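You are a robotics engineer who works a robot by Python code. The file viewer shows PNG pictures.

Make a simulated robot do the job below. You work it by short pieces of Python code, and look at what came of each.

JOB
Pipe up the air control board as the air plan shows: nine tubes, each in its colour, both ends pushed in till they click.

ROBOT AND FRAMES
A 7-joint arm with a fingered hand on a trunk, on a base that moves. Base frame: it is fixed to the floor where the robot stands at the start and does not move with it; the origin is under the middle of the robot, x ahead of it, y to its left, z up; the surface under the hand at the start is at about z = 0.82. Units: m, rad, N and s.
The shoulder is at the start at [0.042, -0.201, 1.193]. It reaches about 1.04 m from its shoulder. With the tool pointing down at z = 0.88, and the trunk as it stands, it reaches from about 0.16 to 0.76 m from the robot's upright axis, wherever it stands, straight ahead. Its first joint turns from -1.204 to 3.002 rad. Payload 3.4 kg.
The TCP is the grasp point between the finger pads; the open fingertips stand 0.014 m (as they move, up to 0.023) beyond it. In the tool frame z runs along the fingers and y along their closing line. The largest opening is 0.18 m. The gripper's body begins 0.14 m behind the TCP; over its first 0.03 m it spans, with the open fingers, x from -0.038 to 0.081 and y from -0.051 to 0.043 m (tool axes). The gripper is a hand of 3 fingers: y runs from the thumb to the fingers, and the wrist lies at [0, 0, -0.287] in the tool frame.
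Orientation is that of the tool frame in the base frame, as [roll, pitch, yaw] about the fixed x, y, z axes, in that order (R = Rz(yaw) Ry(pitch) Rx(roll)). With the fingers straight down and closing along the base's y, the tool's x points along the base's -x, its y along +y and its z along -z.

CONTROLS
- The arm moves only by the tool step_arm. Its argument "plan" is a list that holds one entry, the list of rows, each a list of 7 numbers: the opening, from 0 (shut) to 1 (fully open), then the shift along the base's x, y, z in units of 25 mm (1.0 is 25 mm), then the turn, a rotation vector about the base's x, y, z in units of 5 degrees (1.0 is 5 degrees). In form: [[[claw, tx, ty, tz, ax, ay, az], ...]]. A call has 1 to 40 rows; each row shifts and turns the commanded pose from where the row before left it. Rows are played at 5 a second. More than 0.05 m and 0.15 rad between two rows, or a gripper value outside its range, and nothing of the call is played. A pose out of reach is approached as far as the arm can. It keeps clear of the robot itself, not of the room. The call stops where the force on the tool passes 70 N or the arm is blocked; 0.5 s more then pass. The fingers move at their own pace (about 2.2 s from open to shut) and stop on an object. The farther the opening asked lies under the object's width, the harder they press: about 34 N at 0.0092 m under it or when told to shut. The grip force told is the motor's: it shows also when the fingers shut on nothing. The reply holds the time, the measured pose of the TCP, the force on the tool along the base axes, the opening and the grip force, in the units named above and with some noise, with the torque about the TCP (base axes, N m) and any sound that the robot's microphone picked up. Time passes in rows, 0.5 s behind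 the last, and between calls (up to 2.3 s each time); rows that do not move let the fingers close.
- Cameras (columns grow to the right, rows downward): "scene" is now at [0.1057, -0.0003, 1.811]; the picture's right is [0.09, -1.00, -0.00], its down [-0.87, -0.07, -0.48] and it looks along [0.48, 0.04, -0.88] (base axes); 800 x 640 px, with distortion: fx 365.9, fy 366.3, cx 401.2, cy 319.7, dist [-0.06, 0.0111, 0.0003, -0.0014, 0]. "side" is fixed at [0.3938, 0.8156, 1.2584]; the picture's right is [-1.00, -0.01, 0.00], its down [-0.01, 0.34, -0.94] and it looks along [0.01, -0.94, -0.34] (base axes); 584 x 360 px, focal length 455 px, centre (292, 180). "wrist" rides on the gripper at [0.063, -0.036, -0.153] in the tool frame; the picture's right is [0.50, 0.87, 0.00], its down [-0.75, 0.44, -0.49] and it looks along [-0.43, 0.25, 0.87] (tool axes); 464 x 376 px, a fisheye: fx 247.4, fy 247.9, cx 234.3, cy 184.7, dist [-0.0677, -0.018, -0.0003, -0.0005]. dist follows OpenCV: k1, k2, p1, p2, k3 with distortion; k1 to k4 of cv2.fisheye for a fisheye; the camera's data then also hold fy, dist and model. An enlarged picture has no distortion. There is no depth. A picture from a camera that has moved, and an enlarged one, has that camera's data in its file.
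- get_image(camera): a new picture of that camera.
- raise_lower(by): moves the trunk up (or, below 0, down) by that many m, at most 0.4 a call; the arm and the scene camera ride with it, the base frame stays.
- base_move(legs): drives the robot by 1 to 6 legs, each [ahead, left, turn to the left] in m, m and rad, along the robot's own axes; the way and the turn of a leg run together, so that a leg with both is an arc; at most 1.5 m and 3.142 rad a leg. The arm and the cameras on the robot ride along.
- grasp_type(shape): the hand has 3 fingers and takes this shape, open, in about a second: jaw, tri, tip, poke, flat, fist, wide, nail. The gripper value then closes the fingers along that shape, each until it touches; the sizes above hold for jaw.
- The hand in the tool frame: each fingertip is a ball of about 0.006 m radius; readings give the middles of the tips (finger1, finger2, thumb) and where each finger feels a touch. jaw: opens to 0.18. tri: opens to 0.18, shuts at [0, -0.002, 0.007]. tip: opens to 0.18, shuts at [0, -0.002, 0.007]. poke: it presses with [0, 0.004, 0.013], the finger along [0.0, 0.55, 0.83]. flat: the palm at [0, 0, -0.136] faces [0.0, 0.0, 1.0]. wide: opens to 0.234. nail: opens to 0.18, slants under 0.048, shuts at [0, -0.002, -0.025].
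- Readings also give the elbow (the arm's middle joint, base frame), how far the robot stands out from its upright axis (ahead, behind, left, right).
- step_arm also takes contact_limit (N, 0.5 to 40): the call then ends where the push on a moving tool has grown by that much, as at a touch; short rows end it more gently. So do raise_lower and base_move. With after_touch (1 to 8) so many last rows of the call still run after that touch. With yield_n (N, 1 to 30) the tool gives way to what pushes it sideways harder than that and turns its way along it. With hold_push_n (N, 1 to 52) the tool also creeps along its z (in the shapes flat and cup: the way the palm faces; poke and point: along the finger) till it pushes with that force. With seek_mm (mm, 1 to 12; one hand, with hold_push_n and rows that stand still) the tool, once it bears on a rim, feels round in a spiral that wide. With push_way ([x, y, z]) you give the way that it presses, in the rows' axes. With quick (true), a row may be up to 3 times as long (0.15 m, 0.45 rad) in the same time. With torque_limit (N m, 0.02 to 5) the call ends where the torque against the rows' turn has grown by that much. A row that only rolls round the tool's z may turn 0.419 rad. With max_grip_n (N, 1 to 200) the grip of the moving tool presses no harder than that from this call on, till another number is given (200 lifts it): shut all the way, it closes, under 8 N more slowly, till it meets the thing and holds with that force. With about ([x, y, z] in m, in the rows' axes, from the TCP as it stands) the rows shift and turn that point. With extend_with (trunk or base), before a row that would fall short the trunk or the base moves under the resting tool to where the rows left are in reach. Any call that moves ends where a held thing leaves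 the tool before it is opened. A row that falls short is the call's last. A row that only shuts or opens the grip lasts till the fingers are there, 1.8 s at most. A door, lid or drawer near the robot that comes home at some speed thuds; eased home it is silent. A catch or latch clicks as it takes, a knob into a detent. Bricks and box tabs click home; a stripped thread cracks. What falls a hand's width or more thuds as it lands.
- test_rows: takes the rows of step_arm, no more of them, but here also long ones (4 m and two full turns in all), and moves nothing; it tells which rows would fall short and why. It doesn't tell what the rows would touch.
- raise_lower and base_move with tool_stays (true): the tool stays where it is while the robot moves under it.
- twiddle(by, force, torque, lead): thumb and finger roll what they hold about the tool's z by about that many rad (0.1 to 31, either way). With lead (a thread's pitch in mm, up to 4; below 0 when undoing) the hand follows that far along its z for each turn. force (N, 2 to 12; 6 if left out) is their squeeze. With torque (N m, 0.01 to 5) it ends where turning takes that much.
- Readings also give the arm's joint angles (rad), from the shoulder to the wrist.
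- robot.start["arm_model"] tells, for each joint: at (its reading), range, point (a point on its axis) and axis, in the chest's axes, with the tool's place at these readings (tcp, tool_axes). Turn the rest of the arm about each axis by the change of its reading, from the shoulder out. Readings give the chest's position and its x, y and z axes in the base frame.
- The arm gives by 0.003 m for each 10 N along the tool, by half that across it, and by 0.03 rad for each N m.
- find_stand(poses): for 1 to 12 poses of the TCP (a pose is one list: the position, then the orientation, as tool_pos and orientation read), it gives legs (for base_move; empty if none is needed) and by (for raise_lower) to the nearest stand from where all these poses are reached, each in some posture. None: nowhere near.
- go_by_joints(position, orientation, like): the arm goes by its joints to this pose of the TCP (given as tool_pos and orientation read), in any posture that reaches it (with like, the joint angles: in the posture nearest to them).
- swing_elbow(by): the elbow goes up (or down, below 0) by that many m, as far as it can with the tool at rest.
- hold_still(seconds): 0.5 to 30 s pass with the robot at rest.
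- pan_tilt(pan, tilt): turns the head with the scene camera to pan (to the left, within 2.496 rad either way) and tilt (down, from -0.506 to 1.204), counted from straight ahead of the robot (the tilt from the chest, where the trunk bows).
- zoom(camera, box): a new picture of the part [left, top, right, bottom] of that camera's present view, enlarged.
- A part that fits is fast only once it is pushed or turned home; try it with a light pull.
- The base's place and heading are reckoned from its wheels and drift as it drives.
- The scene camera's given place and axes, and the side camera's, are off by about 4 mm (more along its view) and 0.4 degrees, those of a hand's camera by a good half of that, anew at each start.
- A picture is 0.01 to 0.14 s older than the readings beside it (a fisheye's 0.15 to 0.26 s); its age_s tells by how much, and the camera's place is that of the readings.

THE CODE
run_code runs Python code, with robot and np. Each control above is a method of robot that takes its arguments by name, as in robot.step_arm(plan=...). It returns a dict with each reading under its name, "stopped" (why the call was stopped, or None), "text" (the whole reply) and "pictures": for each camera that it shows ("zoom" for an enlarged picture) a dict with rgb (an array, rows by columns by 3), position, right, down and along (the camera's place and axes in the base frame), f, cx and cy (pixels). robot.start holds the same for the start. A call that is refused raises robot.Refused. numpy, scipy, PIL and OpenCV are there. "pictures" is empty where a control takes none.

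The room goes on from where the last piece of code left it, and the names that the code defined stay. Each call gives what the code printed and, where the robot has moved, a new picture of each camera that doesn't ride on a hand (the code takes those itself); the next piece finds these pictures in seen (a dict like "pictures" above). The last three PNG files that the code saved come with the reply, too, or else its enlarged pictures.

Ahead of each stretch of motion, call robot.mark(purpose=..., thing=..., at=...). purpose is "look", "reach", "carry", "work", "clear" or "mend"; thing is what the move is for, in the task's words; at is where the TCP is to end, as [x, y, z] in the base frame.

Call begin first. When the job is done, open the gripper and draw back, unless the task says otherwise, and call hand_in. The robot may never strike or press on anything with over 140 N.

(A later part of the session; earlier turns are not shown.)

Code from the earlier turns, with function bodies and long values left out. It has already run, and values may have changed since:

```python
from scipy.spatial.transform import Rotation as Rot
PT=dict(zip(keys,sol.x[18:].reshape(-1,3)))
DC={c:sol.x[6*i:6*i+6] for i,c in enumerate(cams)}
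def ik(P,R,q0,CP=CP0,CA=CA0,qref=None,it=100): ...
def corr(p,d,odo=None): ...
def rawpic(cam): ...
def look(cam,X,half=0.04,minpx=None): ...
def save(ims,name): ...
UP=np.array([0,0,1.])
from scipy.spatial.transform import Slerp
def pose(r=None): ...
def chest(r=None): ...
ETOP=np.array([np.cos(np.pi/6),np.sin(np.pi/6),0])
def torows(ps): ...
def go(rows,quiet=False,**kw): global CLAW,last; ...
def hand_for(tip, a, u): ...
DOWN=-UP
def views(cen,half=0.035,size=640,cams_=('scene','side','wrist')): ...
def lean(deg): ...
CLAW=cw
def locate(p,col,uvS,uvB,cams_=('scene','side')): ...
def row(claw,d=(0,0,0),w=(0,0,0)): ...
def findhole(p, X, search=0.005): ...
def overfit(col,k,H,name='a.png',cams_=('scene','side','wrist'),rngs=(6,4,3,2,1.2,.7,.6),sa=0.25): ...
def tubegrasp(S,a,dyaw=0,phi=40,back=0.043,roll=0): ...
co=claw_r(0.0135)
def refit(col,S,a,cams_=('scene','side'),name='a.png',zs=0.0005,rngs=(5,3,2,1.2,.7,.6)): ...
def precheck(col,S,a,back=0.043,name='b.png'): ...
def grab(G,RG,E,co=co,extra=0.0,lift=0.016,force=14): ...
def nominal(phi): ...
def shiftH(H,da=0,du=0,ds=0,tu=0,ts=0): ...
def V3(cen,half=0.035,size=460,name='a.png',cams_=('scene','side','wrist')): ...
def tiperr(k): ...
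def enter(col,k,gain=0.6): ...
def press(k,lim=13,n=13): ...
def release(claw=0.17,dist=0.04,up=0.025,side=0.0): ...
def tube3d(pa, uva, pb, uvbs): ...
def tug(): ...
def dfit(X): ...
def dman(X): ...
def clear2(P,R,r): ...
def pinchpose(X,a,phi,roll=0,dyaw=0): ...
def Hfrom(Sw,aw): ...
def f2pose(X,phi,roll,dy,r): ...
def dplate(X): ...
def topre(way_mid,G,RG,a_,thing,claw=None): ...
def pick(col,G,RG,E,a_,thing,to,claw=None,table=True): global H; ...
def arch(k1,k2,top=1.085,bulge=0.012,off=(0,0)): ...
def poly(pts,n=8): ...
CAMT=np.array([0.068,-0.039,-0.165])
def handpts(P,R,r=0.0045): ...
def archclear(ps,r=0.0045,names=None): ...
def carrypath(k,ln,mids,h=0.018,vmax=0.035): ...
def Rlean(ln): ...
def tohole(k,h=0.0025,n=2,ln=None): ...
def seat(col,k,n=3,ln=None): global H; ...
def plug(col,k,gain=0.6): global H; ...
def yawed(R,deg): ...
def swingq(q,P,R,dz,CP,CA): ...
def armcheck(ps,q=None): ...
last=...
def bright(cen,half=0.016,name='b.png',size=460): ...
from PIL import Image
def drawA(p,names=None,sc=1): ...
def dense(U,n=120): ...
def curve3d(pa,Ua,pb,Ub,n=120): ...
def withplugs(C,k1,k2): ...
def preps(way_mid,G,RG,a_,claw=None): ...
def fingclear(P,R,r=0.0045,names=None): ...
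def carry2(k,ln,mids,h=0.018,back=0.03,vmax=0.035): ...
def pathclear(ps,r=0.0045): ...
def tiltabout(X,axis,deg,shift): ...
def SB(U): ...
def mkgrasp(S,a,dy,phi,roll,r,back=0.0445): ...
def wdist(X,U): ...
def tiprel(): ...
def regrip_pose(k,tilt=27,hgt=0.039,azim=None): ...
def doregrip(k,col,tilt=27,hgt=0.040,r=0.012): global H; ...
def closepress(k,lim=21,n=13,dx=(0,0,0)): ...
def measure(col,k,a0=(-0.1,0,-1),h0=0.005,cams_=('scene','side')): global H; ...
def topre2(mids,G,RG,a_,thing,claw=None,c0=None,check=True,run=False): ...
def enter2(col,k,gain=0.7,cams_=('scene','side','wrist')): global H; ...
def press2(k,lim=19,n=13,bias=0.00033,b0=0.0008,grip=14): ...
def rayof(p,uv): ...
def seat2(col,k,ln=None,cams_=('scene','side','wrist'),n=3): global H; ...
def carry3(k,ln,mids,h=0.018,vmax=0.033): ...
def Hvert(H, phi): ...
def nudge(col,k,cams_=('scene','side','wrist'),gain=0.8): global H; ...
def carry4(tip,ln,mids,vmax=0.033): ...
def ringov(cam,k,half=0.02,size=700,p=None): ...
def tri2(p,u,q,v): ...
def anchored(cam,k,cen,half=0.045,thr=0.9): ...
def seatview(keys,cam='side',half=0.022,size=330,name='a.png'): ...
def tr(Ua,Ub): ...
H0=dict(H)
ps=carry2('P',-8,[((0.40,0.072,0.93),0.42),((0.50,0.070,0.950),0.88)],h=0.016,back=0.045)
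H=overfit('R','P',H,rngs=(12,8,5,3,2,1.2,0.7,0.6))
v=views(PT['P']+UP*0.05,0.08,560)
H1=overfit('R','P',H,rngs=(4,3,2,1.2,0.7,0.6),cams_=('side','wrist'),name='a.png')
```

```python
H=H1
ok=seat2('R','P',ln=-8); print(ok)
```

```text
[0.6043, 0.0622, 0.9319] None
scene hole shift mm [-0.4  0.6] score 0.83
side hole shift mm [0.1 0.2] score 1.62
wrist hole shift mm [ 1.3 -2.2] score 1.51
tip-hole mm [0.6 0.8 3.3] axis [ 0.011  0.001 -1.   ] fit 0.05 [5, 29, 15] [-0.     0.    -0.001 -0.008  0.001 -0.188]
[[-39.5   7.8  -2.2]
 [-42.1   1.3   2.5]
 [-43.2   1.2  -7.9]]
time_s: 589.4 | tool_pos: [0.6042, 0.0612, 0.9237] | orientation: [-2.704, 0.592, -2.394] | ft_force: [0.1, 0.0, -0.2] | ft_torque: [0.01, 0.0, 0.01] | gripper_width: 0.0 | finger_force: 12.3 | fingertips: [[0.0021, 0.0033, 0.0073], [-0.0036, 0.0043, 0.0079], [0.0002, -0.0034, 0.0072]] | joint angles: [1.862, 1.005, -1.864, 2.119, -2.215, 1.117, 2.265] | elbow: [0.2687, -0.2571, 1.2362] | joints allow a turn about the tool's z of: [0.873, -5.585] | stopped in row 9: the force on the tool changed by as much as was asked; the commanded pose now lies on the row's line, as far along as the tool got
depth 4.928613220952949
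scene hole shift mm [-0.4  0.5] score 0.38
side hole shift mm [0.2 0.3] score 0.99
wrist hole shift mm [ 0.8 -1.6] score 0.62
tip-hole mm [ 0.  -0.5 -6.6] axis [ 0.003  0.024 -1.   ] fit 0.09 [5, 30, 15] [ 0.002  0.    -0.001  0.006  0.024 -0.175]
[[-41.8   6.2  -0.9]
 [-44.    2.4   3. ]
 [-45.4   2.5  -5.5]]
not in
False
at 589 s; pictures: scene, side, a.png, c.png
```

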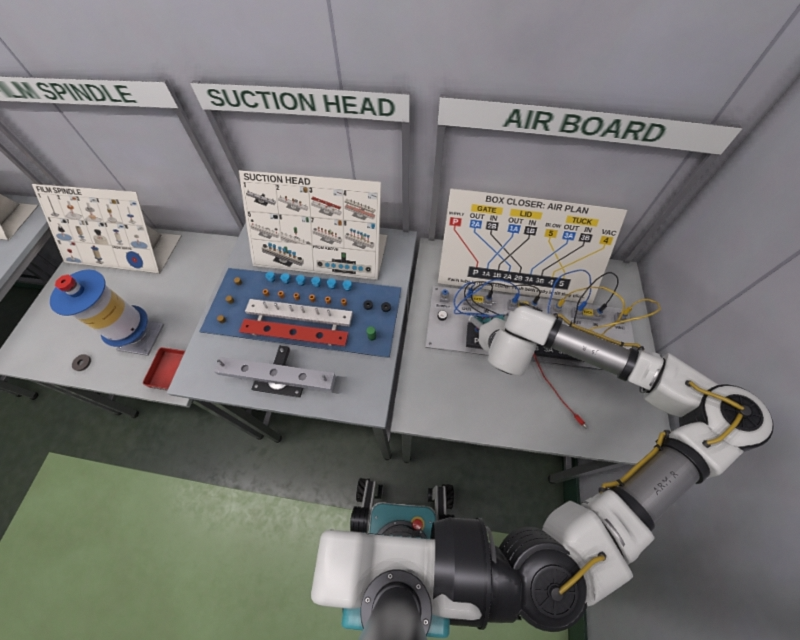

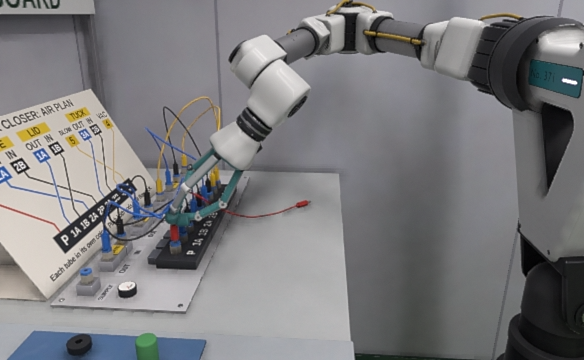

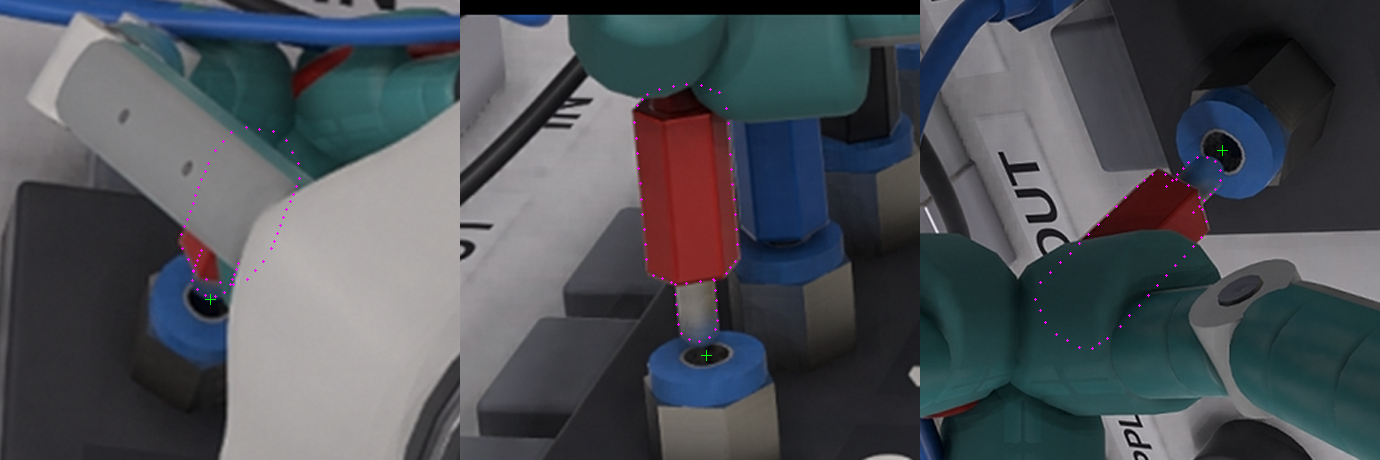

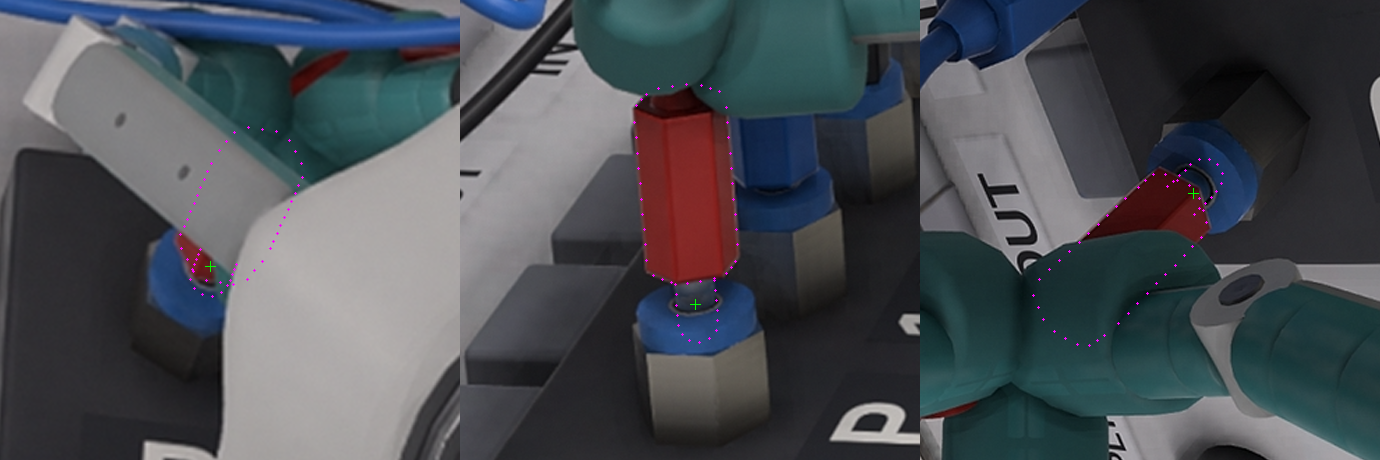

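```python
ok=press2('P',n=12); print(ok)
```

```text
time_s: 592.3 | tool_pos: [0.6006, 0.0623, 0.9083] | orientation: [-2.696, 0.604, -2.385] | ft_force: [-1.4, 2.3, 14.9] | ft_torque: [0.03, -0.18, 0.04] | gripper_width: 0.0 | finger_force: 5.1 | fingertips: [[0.0008, 0.004, 0.0073], [-0.0059, 0.0011, 0.008], [-0.0006, -0.005, 0.0081]] | touch: [-, [-0.0064, -0.0006, 0.0127], [-0.0022, -0.0042, 0.0117]] | joint angles: [1.819, 1.007, -1.864, 2.133, -2.279, 1.105, 2.299] | elbow: [0.2711, -0.2618, 1.2246] | joints allow a turn about the tool's z of: [0.873, -5.76]
snap False
False
at 592 s; pictures: scene, side, b.png
```

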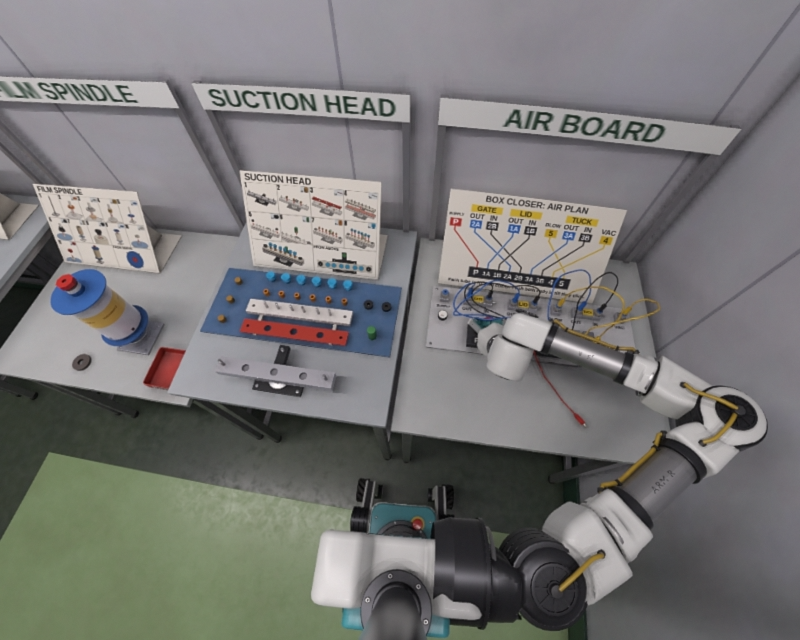

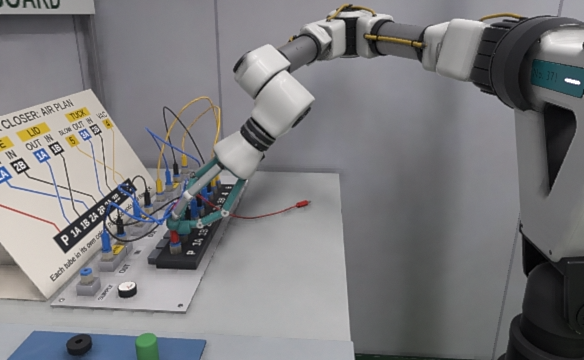

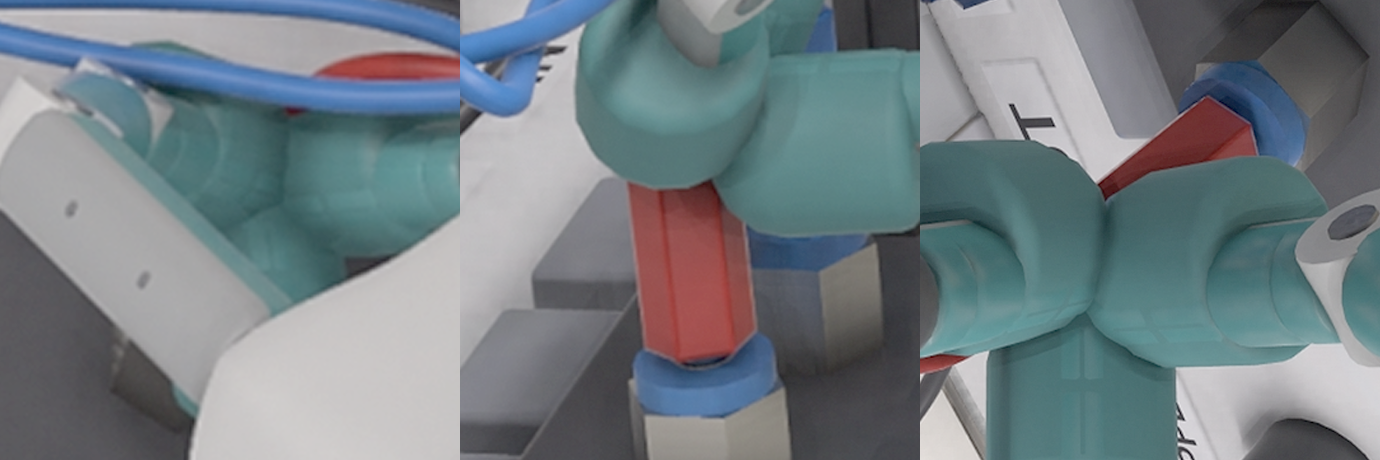

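```python
P,R=pose(); ub=-R[:,2].copy(); ub[2]=0; ub/=np.linalg.norm(ub)
r=go([row(0,-UP*0.0015+ub*0.0003)]*4,contact_limit=7,max_grip_n=14)
ok='snap' in r['text']; print('snap',ok)
if ok: tug()
bright(PT['P']+UP*0.018,half=0.03)
```

```text
time_s: 593.7 | tool_pos: [0.6007, 0.0621, 0.9055] | orientation: [-2.689, 0.607, -2.382] | ft_force: [-1.0, 2.2, 19.3] | ft_torque: [0.0, -0.25, 0.07] | gripper_width: 0.0 | finger_force: 13.8 | fingertips: [[-0.0021, 0.002, 0.0039], [-0.0073, -0.0001, 0.0081], [0.0002, -0.0056, 0.0084]] | touch: [-, [-0.0062, -0.0011, 0.0118], [-0.003, -0.0051, 0.0114]] | joint angles: [1.808, 1.007, -1.864, 2.136, -2.299, 1.103, 2.309] | elbow: [0.2735, -0.2591, 1.2247] | joints allow a turn about the tool's z of: [0.873, -5.76] | heard: snap
snap True
tug [0.5986, 0.0618, 0.9121] [-1.2, 2.2, -2.1] None
at 596 s; pictures: scene, side, b.png
```

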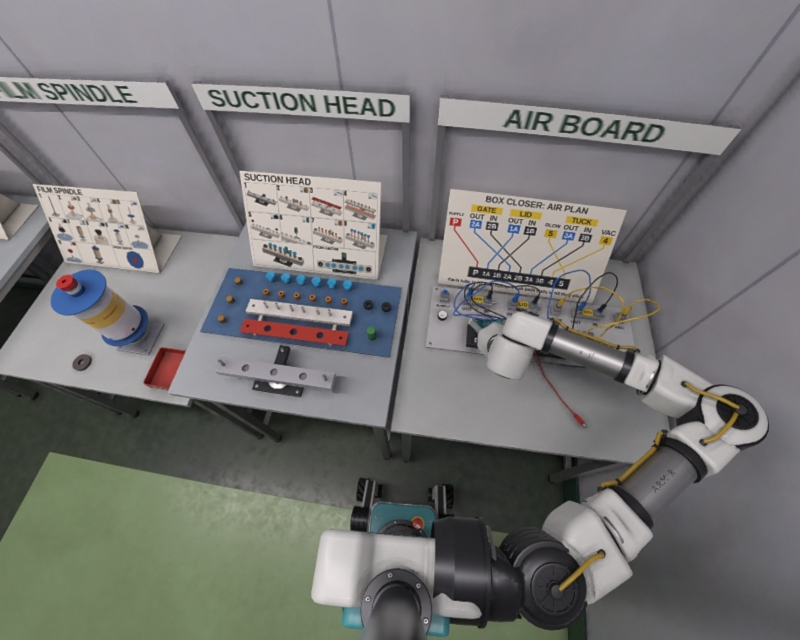

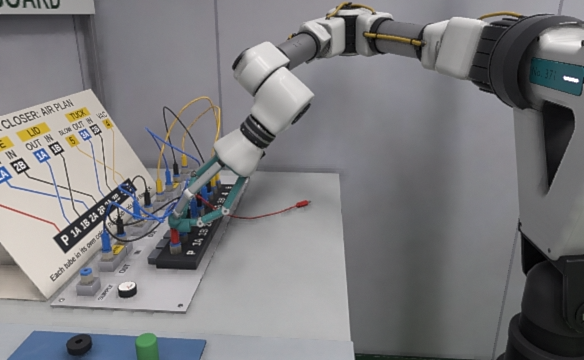

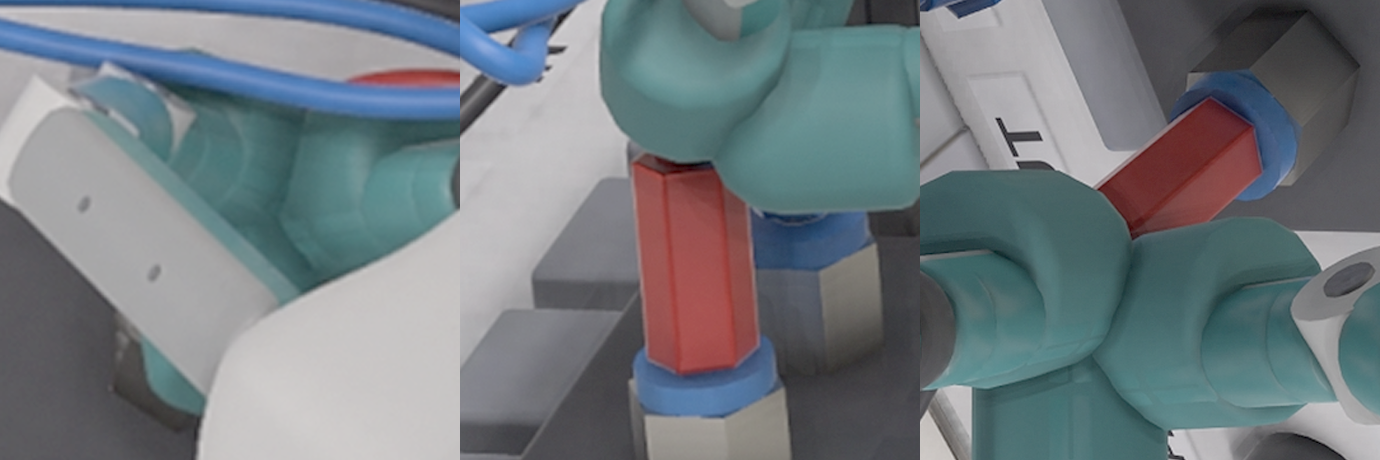

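```python
w=rawpic('wrist'); A=(255*(w['rgb']/255.)**0.7).astype(np.uint8)
Image.fromarray(A).resize((A.shape[1]*5//2,A.shape[0]*5//2),Image.LANCZOS).save('a.png')
pa=look('scene',(0.57,0.0,0.92),0.2); pb=look('side',(0.57,0.03,0.94),0.17)
A=(255*(pa['rgb']/255.)**0.7).astype(np.uint8); B=(255*(pb['rgb']/255.)**0.7).astype(np.uint8)
Image.fromarray(A).resize((1200,960),Image.LANCZOS).save('b.png')
Image.fromarray(B).resize((1168,720),Image.LANCZOS).save('c.png')
print(ETOP, CAMT)
```

```text
[0.866 0.5   0.   ] [ 0.068 -0.039 -0.165]
at 596 s; pictures: a.png, b.png, c.png
```

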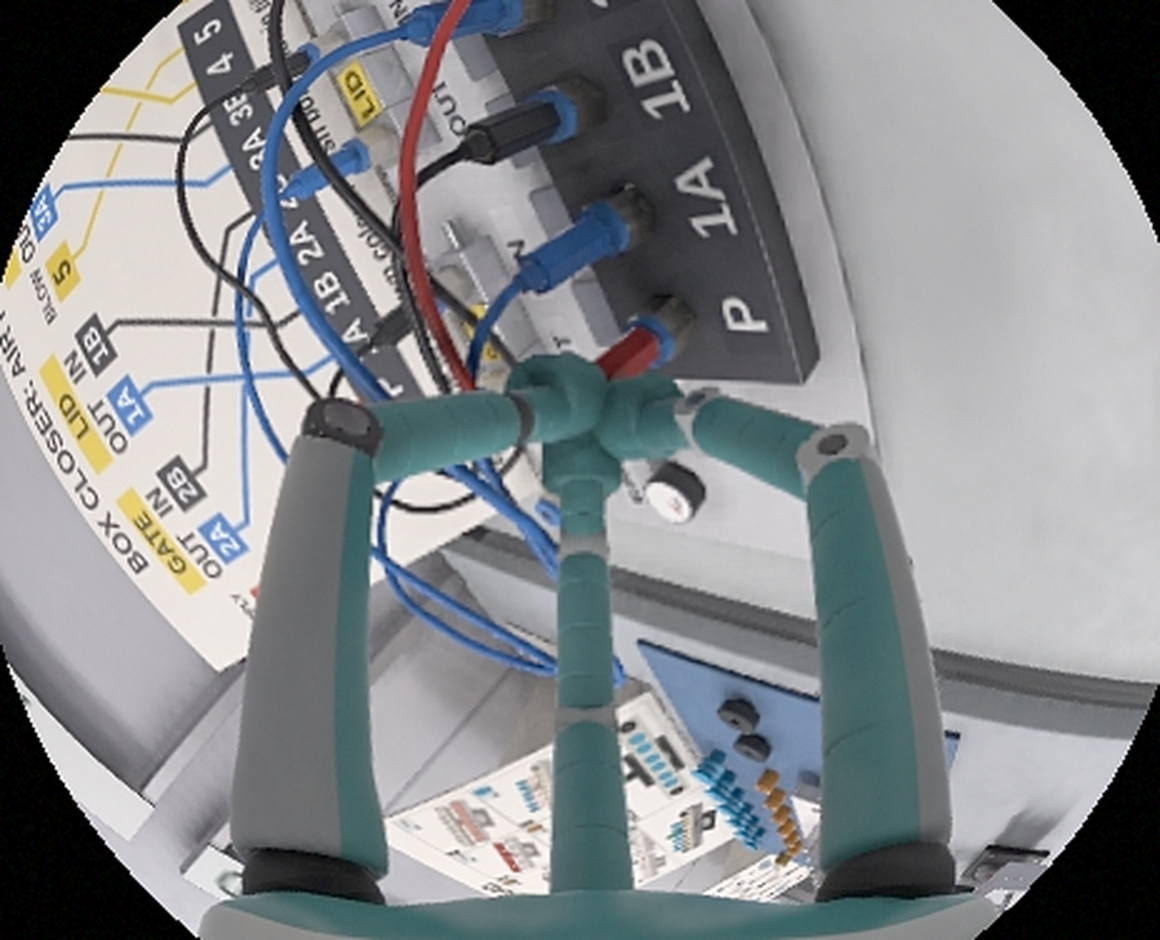

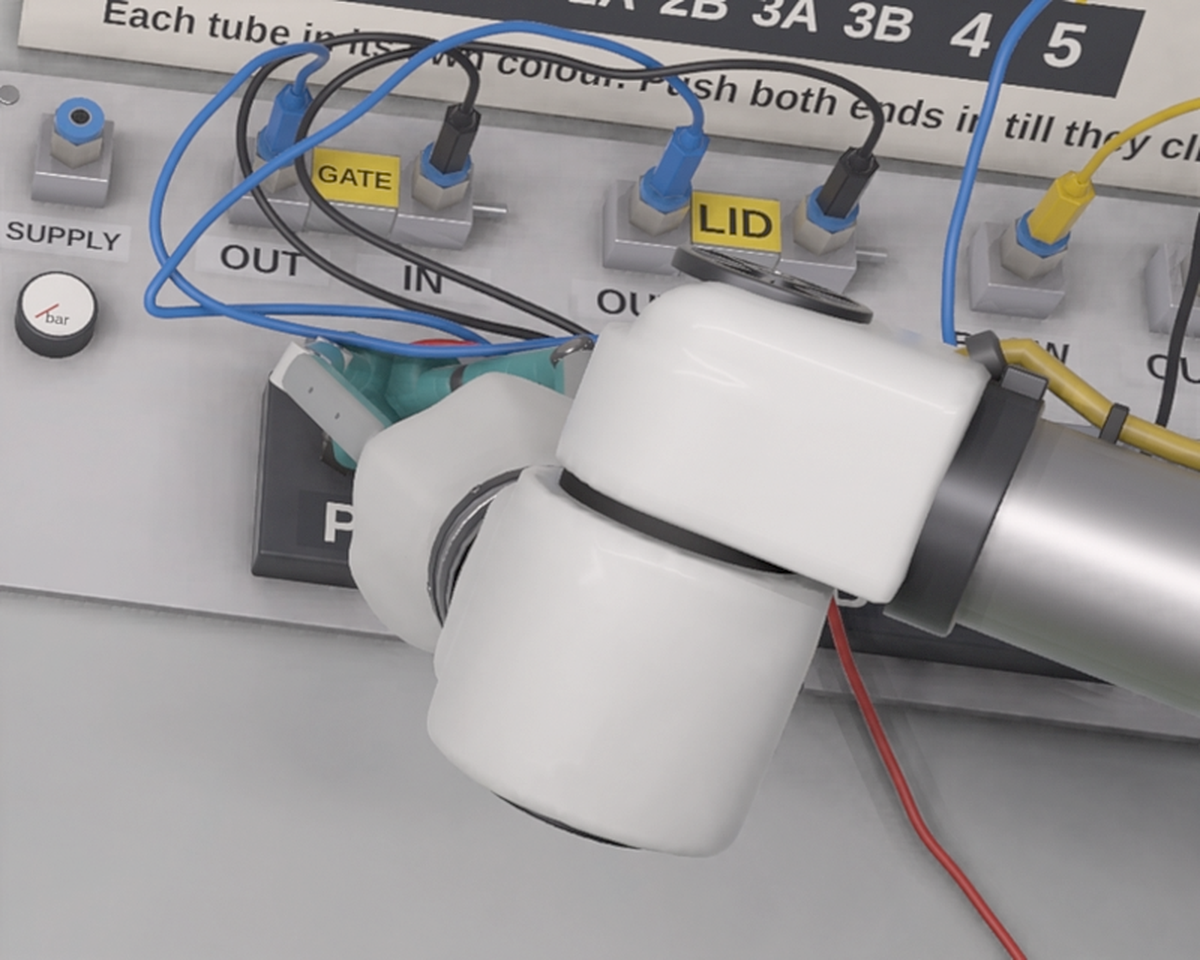

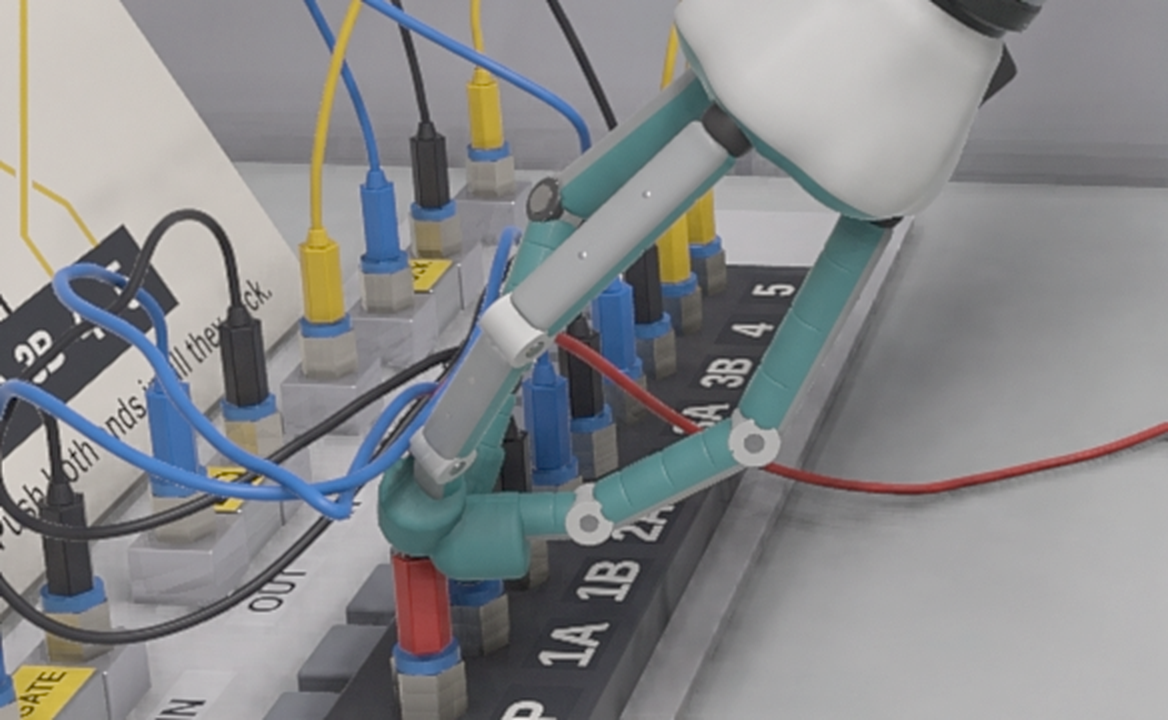

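```python
w=rawpic('scene'); wc=corr(w,DC['scene'],None)
C,d=rayof(dict(wc,dist=None),(580,420)); X=C+d*(0.828-C[2])/d[2]; print(X)
pl=look('scene',X,0.09); Image.fromarray((255*(pl['rgb']/255.)**0.7).astype(np.uint8)).save('a.png')
```

```text
[ 0.377 -0.204  0.828]
at 596 s; pictures: a.png
```

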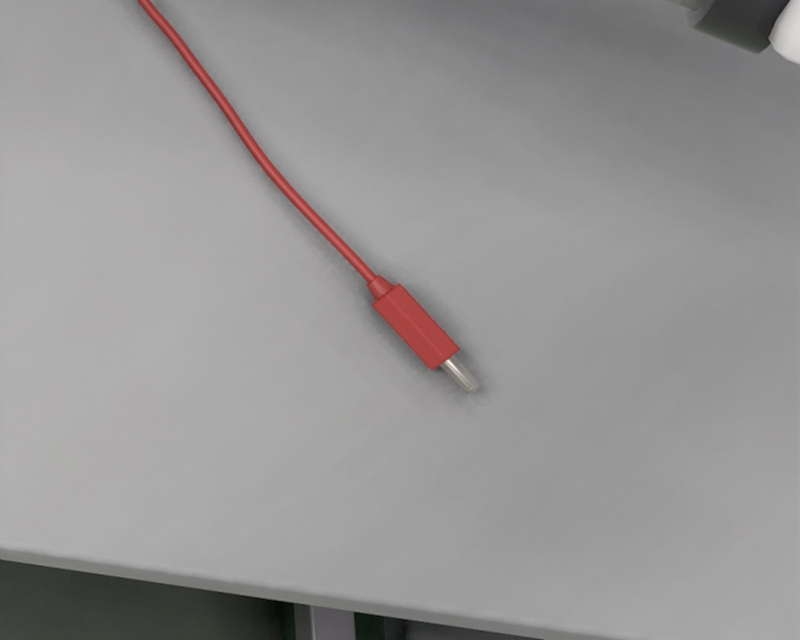

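```python
print(co, CLAW)
S_,a_,ims=locate(pl,'R',(474,389),(373,279))
S_,a_=refit('R',S_,a_,rngs=(3,2,1.2,.7,.6))
print(S_,a_,np.degrees(np.arctan2(a_[1],a_[0])))
print([ (np.round(j['range'],2).tolist()) for j in robot.start['arm_model']['joints']] if 'joints' in robot.start['arm_model'] else robot.start['arm_model'])
```

```text
0.08333333333333333 0.0
[ 0.363 -0.22   0.827 -2.456 -0.009 -0.028] 0.08 [34, 35]
plug [ 0.363 -0.22   0.827 -2.457 -0.011 -0.029] 0.08 [34, 35]
[ 0.364 -0.22   0.827] [-0.775 -0.632  0.   ] -140.78941254243924
{'at': [1.87256, 0.51033, -1.20602, 1.69297, -1.29172, 2.00957, 2.85274], 'range': [[-1.15192, 2.96706], [-0.40143, 2.56563], [-2.56563, 2.56563], [0.03491, 2.51327], [-2.86234, 2.86234], [-2.00713, 2.00713], [-3.00197, 3.00197]], 'point': [[0.0158, -0.1222, 0.0008], [0.0158, -0.1971, 0.001], [0.1119, -0.2534, 0.0315], [0.3466, -0.3586, 0.1178], [0.3999, -0.2721, 0.1779], [0.3907, -0.043, 0.2789], [0.3949, -0.0433, 0.2241]], 'axis': [[-0.0002, -1.0, 0.0032], [0.3005, -0.0032, -0.9538], [0.8321, -0.4879, 0.2638], [-0.447, -0.3084, 0.8397], [0.2244, 0.87, 0.439], [-0.9555, 0.2849, -0.076], [0.0777, -0.0054, -0.997]], 'slides': [False, False, False, False, False, False, False], 'tcp': [0.413, -0.0446, -0.0074], 'tool_axes': [[-0.997, 0.0, -0.0777], [0.0004, 1.0, -0.0054], [0.0777, -0.0054, -0.997]]}
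at 596 s; pictures: a.png
```

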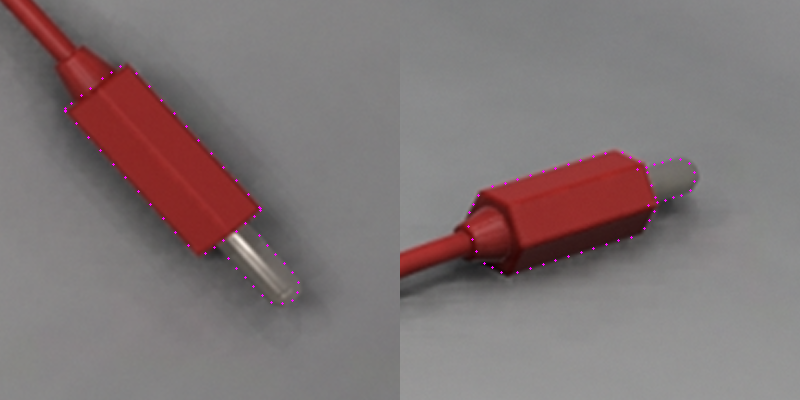

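```python
CP,CA=chest(); q0=np.array(last['joint angles'])
P,R=pose()
for dy in (0,10,20,30):
  for phi in (45,50):
    G,RG=mkgrasp(S_,a_,dy,phi,0,0.0135)
    Rm=Slerp([0,1],Rot.from_matrix([R,RG]))
    mids=[((0.53,0.07,0.925),0.0),((0.45,0.03,0.97),0.2),((0.41,-0.10,0.95),0.7)]
    ps=topre2(mids,G,RG,a_,'x',check=False)
    print('dy',dy,'phi',phi,G.round(3),len(ps)); archclear(ps[4:],r=0.016); q=armcheck(ps)
    print('  ',ik(G,RG,q,CP,CA))
```

```text
dy 0 phi 45 [ 0.4   -0.191  0.837] 17
13 {('a', 'body'): (0.038, 12)}
{('a', 'fore'): (0.032, 16), ('K1', 'fore'): (0.031, 16)} q [ 1.79  0.92 -2.16  1.47 -1.56  1.89  0.86] q6max 1.92 elbow [ 0.295 -0.24   1.217]
   (array([ 1.761,  0.91 , -2.166,  1.457, -1.571,  1.86 ,  0.867]), True)
dy 0 phi 50 [ 0.399 -0.191  0.837] 17
13 {}
{('K1', 'fore'): (0.045, 16)} q [ 1.81  0.98 -2.14  1.53 -1.57  1.84  0.87] q6max 1.88 elbow [ 0.275 -0.256  1.22 ]
   (array([ 1.787,  0.977, -2.145,  1.521, -1.582,  1.814,  0.869]), True)
dy 10 phi 45 [ 0.399 -0.19   0.837] 18
14 {}
{('a', 'fore'): (0.042, 17), ('g', 'fore'): (0.047, 17)} q [ 1.81  0.92 -2.18  1.58 -1.65  1.87  0.81] q6max 1.9 elbow [ 0.294 -0.241  1.223]
   (array([ 1.787,  0.91 , -2.183,  1.568, -1.654,  1.843,  0.813]), True)
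dy 10 phi 50 [ 0.399 -0.191  0.837] 17
13 {}
{} q [ 1.84  0.98 -2.16  1.63 -1.65  1.83  0.8 ] q6max 1.86 elbow [ 0.274 -0.257  1.226]
   (array([ 1.812,  0.979, -2.162,  1.621, -1.663,  1.799,  0.803]), True)
dy 20 phi 45 [ 0.399 -0.19   0.837] 18
14 {}
{} q [ 1.84  0.92 -2.2   1.69 -1.73  1.85  0.75] q6max 1.88 elbow [ 0.291 -0.243  1.229]
   (array([ 1.814,  0.916, -2.203,  1.682, -1.741,  1.824,  0.76 ]), True)
dy 20 phi 50 [ 0.399 -0.191  0.837] 18
14 {}
{} q [ 1.86  0.99 -2.17  1.74 -1.73  1.81  0.73] q6max 1.85 elbow [ 0.27  -0.259  1.231]
   (array([ 1.836,  0.987, -2.179,  1.725, -1.747,  1.782,  0.735]), True)
dy 30 phi 45 [ 0.399 -0.19   0.837] 19
15 {}
{} q [ 1.87  0.94 -2.22  1.81 -1.82  1.83  0.69] q6max 1.86 elbow [ 0.286 -0.246  1.234]
   (array([ 1.84 ,  0.929, -2.224,  1.799, -1.834,  1.806,  0.706]), True)
dy 30 phi 50 [ 0.399 -0.191  0.837] 18
14 {}
{} q [ 1.89  1.01 -2.19  1.84 -1.82  1.79  0.65] q6max 1.83 elbow [ 0.264 -0.263  1.235]
   (array([ 1.862,  1.003, -2.199,  1.832, -1.835,  1.764,  0.666]), True)
at 596 s; pictures: none, as the robot has not moved
```

```python
release(claw=0.11,dist=0.075,up=0.02)
w=rawpic('wrist'); A=(255*(w['rgb']/255.)**0.7).astype(np.uint8)
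Image.fromarray(A).resize((A.shape[1]*2,A.shape[0]*2),Image.LANCZOS).save('b.png')
pb=look('side',(0.57,0.03,0.94),0.17); B=(255*(pb['rgb']/255.)**0.7).astype(np.uint8)
Image.fromarray(B).resize((1168,720),Image.LANCZOS).save('c.png')
S_,a_=refit('R',S_,a_,rngs=(6,4,3,2,1.2,.7,.6))
```

```text
released [0.5218, 0.0522, 0.9306] [0.2, -0.9, -0.1] None False
plug [ 0.363 -0.22   0.828 -2.46  -0.009 -0.029] 0.08 [34, 35]
at 600 s; pictures: scene, side, b.png, c.png, a.png
```

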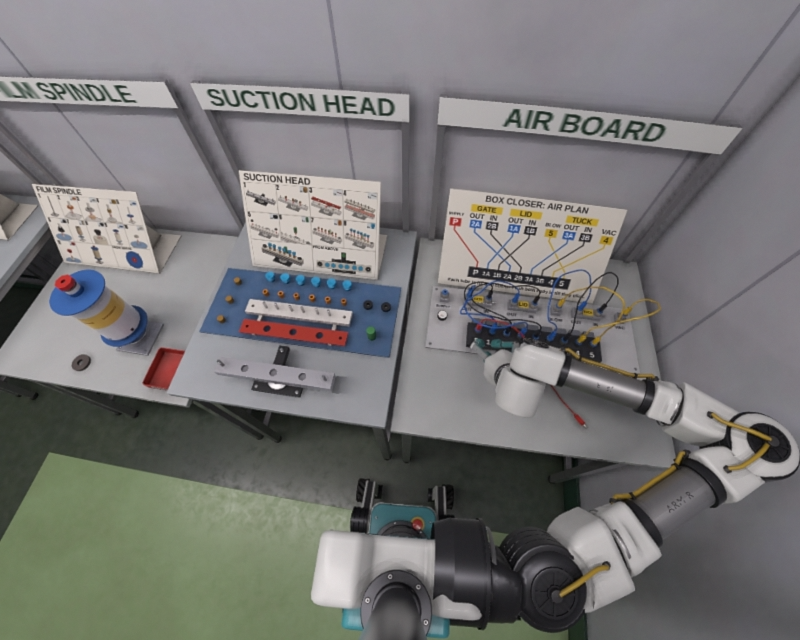

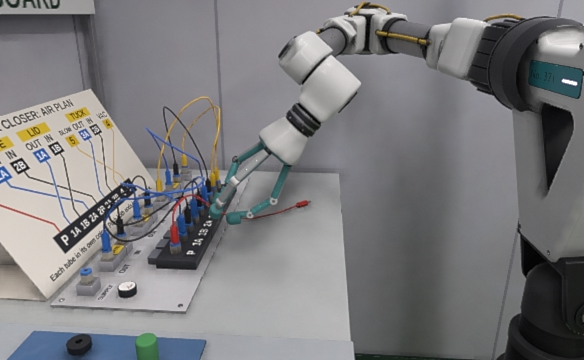

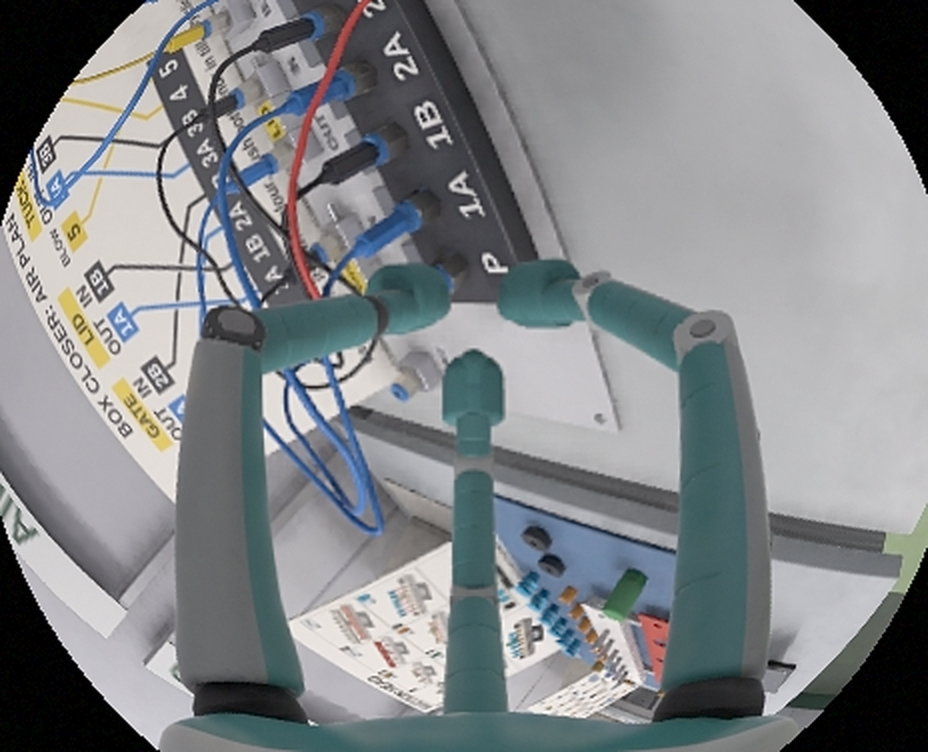

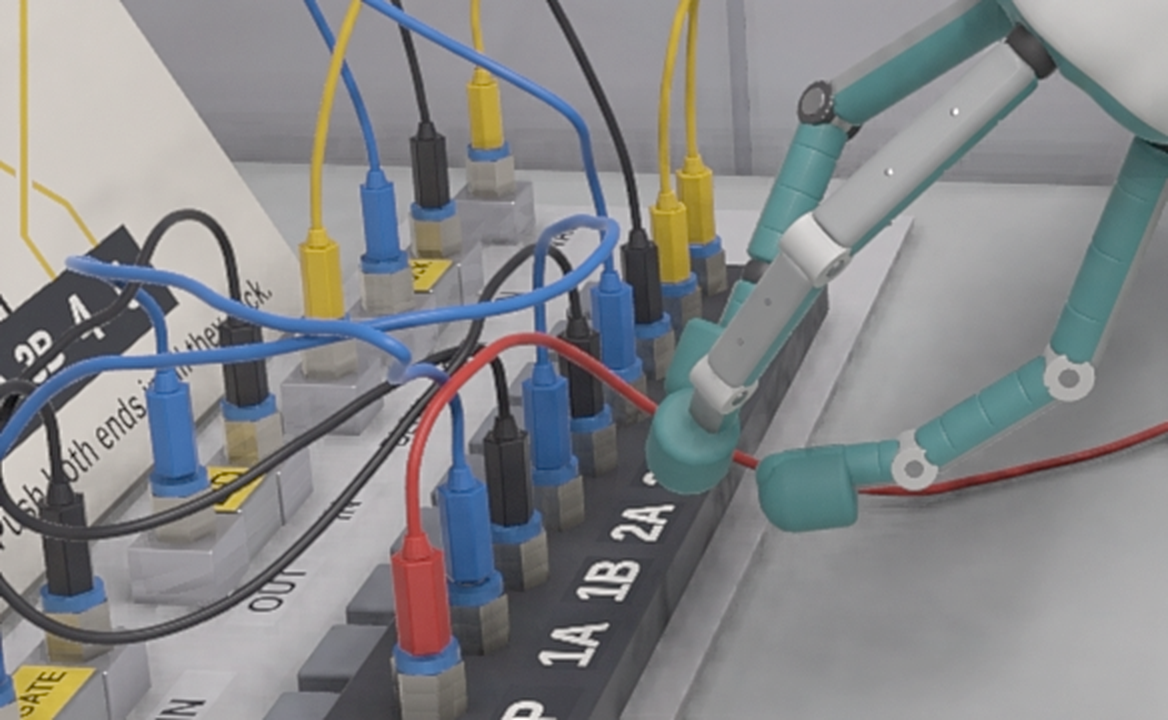

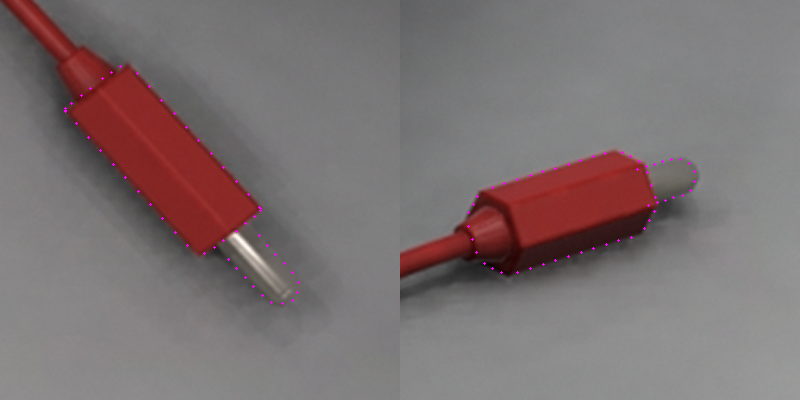

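```python
G,RG=mkgrasp(S_,a_,8,46,0,0.0135); print(clear2(G,RG,0.0135))
r=topre2([((0.45,0.0,0.95),0.22),((0.415,-0.11,0.935),0.68)],G,RG,a_,'red tube, free plug',run=True)
S2,a2=precheck('R',S_,a_); print((S2-S_)*1000, np.degrees(np.arctan2(a2[1],a2[0])-np.arctan2(a_[1],a_[0])))
```

```text
[[0.167 0.153]
 [0.151 0.131]
 [0.098 0.068]]
16 {('g', 'fing'): (0.034, 0)}
{('a', 'fore'): (0.043, 15)} q [ 1.82  0.93 -2.17  1.57 -1.63  1.87  0.82] q6max 1.9 elbow [ 0.29  -0.245  1.221]
time_s: 603.3 | tool_pos: [0.4008, -0.1902, 0.8527] | orientation: [2.687, -0.644, -1.643] | ft_force: [0.8, 1.2, -0.3] | mean force: [0.04, -0.43, -0.28] | ft_torque: [0.04, -0.03, -0.02] | gripper_width: 0.016 | finger_force: 0.0 | fingertips: [[0.0125, 0.0071, 0.0069], [-0.012, 0.007, 0.0078], [-0.0002, -0.0143, 0.0072]] | joint angles: [1.82, 0.939, -2.161, 1.592, -1.627, 1.881, 0.838] | elbow: [0.2871, -0.2459, 1.2199] | joints allow a turn about the tool's z of: [2.094, -3.84]
PRE [ 0.401 -0.189  0.853]
plug [ 0.367 -0.222  0.827 -2.486 -0.057  0.01 ] 0.04 [20]
[ 3.142 -1.736 -0.337] -1.5077590848890823
at 603 s; pictures: scene, side, c.png, b.png
```

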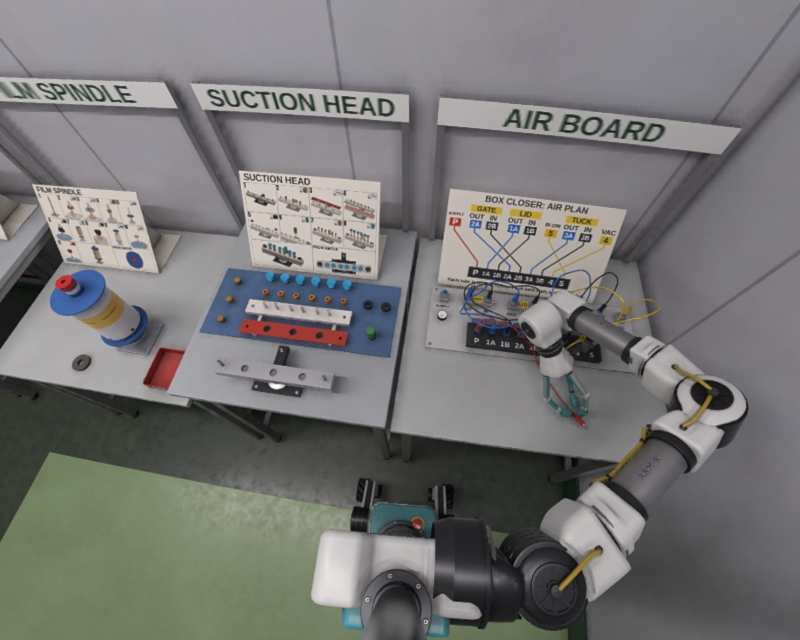

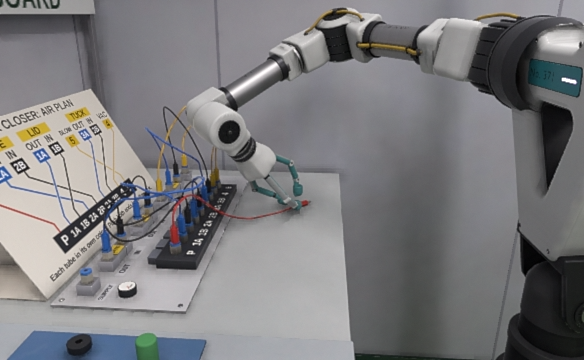

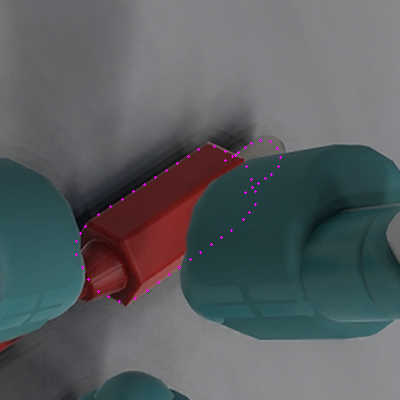

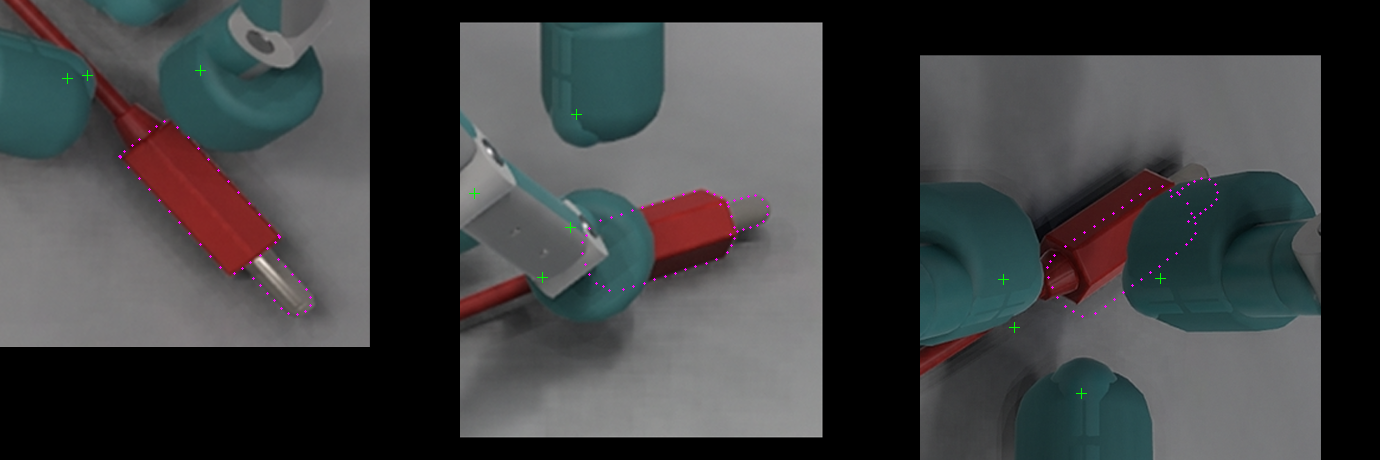

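```python
E=-0.7*(S2-S_); E[2]=0
pick('R',G,RG,E,a_,'red tube plug to SUPPLY','SUP')
print(H, np.degrees(np.arccos(H['a'][2]))); print(tiprel())
```

```text
down [0.4014, -0.1901, 0.8384] [-0.7, -0.1, 1.0] [[0.3911, -0.2012, 0.8434], [0.3918, -0.1822, 0.8291], [0.4105, -0.1983, 0.8281]] [None, None, [0.4077, -0.1995, 0.8202]]
shut [0.4014, -0.1893, 0.8345] [1.8, -1.4, 7.3] [[0.3934, -0.1948, 0.8333], [0.3937, -0.1883, 0.8274], [0.4, -0.194, 0.828]] []
up [0.4053, -0.1869, 0.8709] [[0.0024, 0.0046, 0.0079], [-0.0046, 0.0046, 0.0082], [-0.0001, -0.0026, 0.0077]]
plug [ 0.363 -0.217  0.855] [-0.759 -0.614 -0.215] roll 0.07 0.08 [30, 26, 3]
tips (along,up,side) [[-0.0444, 0.0038, -0.0015], [-0.047, -0.0014, 0.0024], [-0.0484, -0.0009, -0.006]] phi 34.0
{'S': array([0.017, 0.021, 0.047]), 'a': array([0.404, 0.386, 0.829]), 'u': array([ 0.721,  0.424, -0.548])} 33.958671338086134
[[-44.4   3.8  -1.5]
 [-47.   -1.4   2.4]
 [-48.4  -0.9  -6. ]]
at 608 s; pictures: scene, side, b.png, a.png
```

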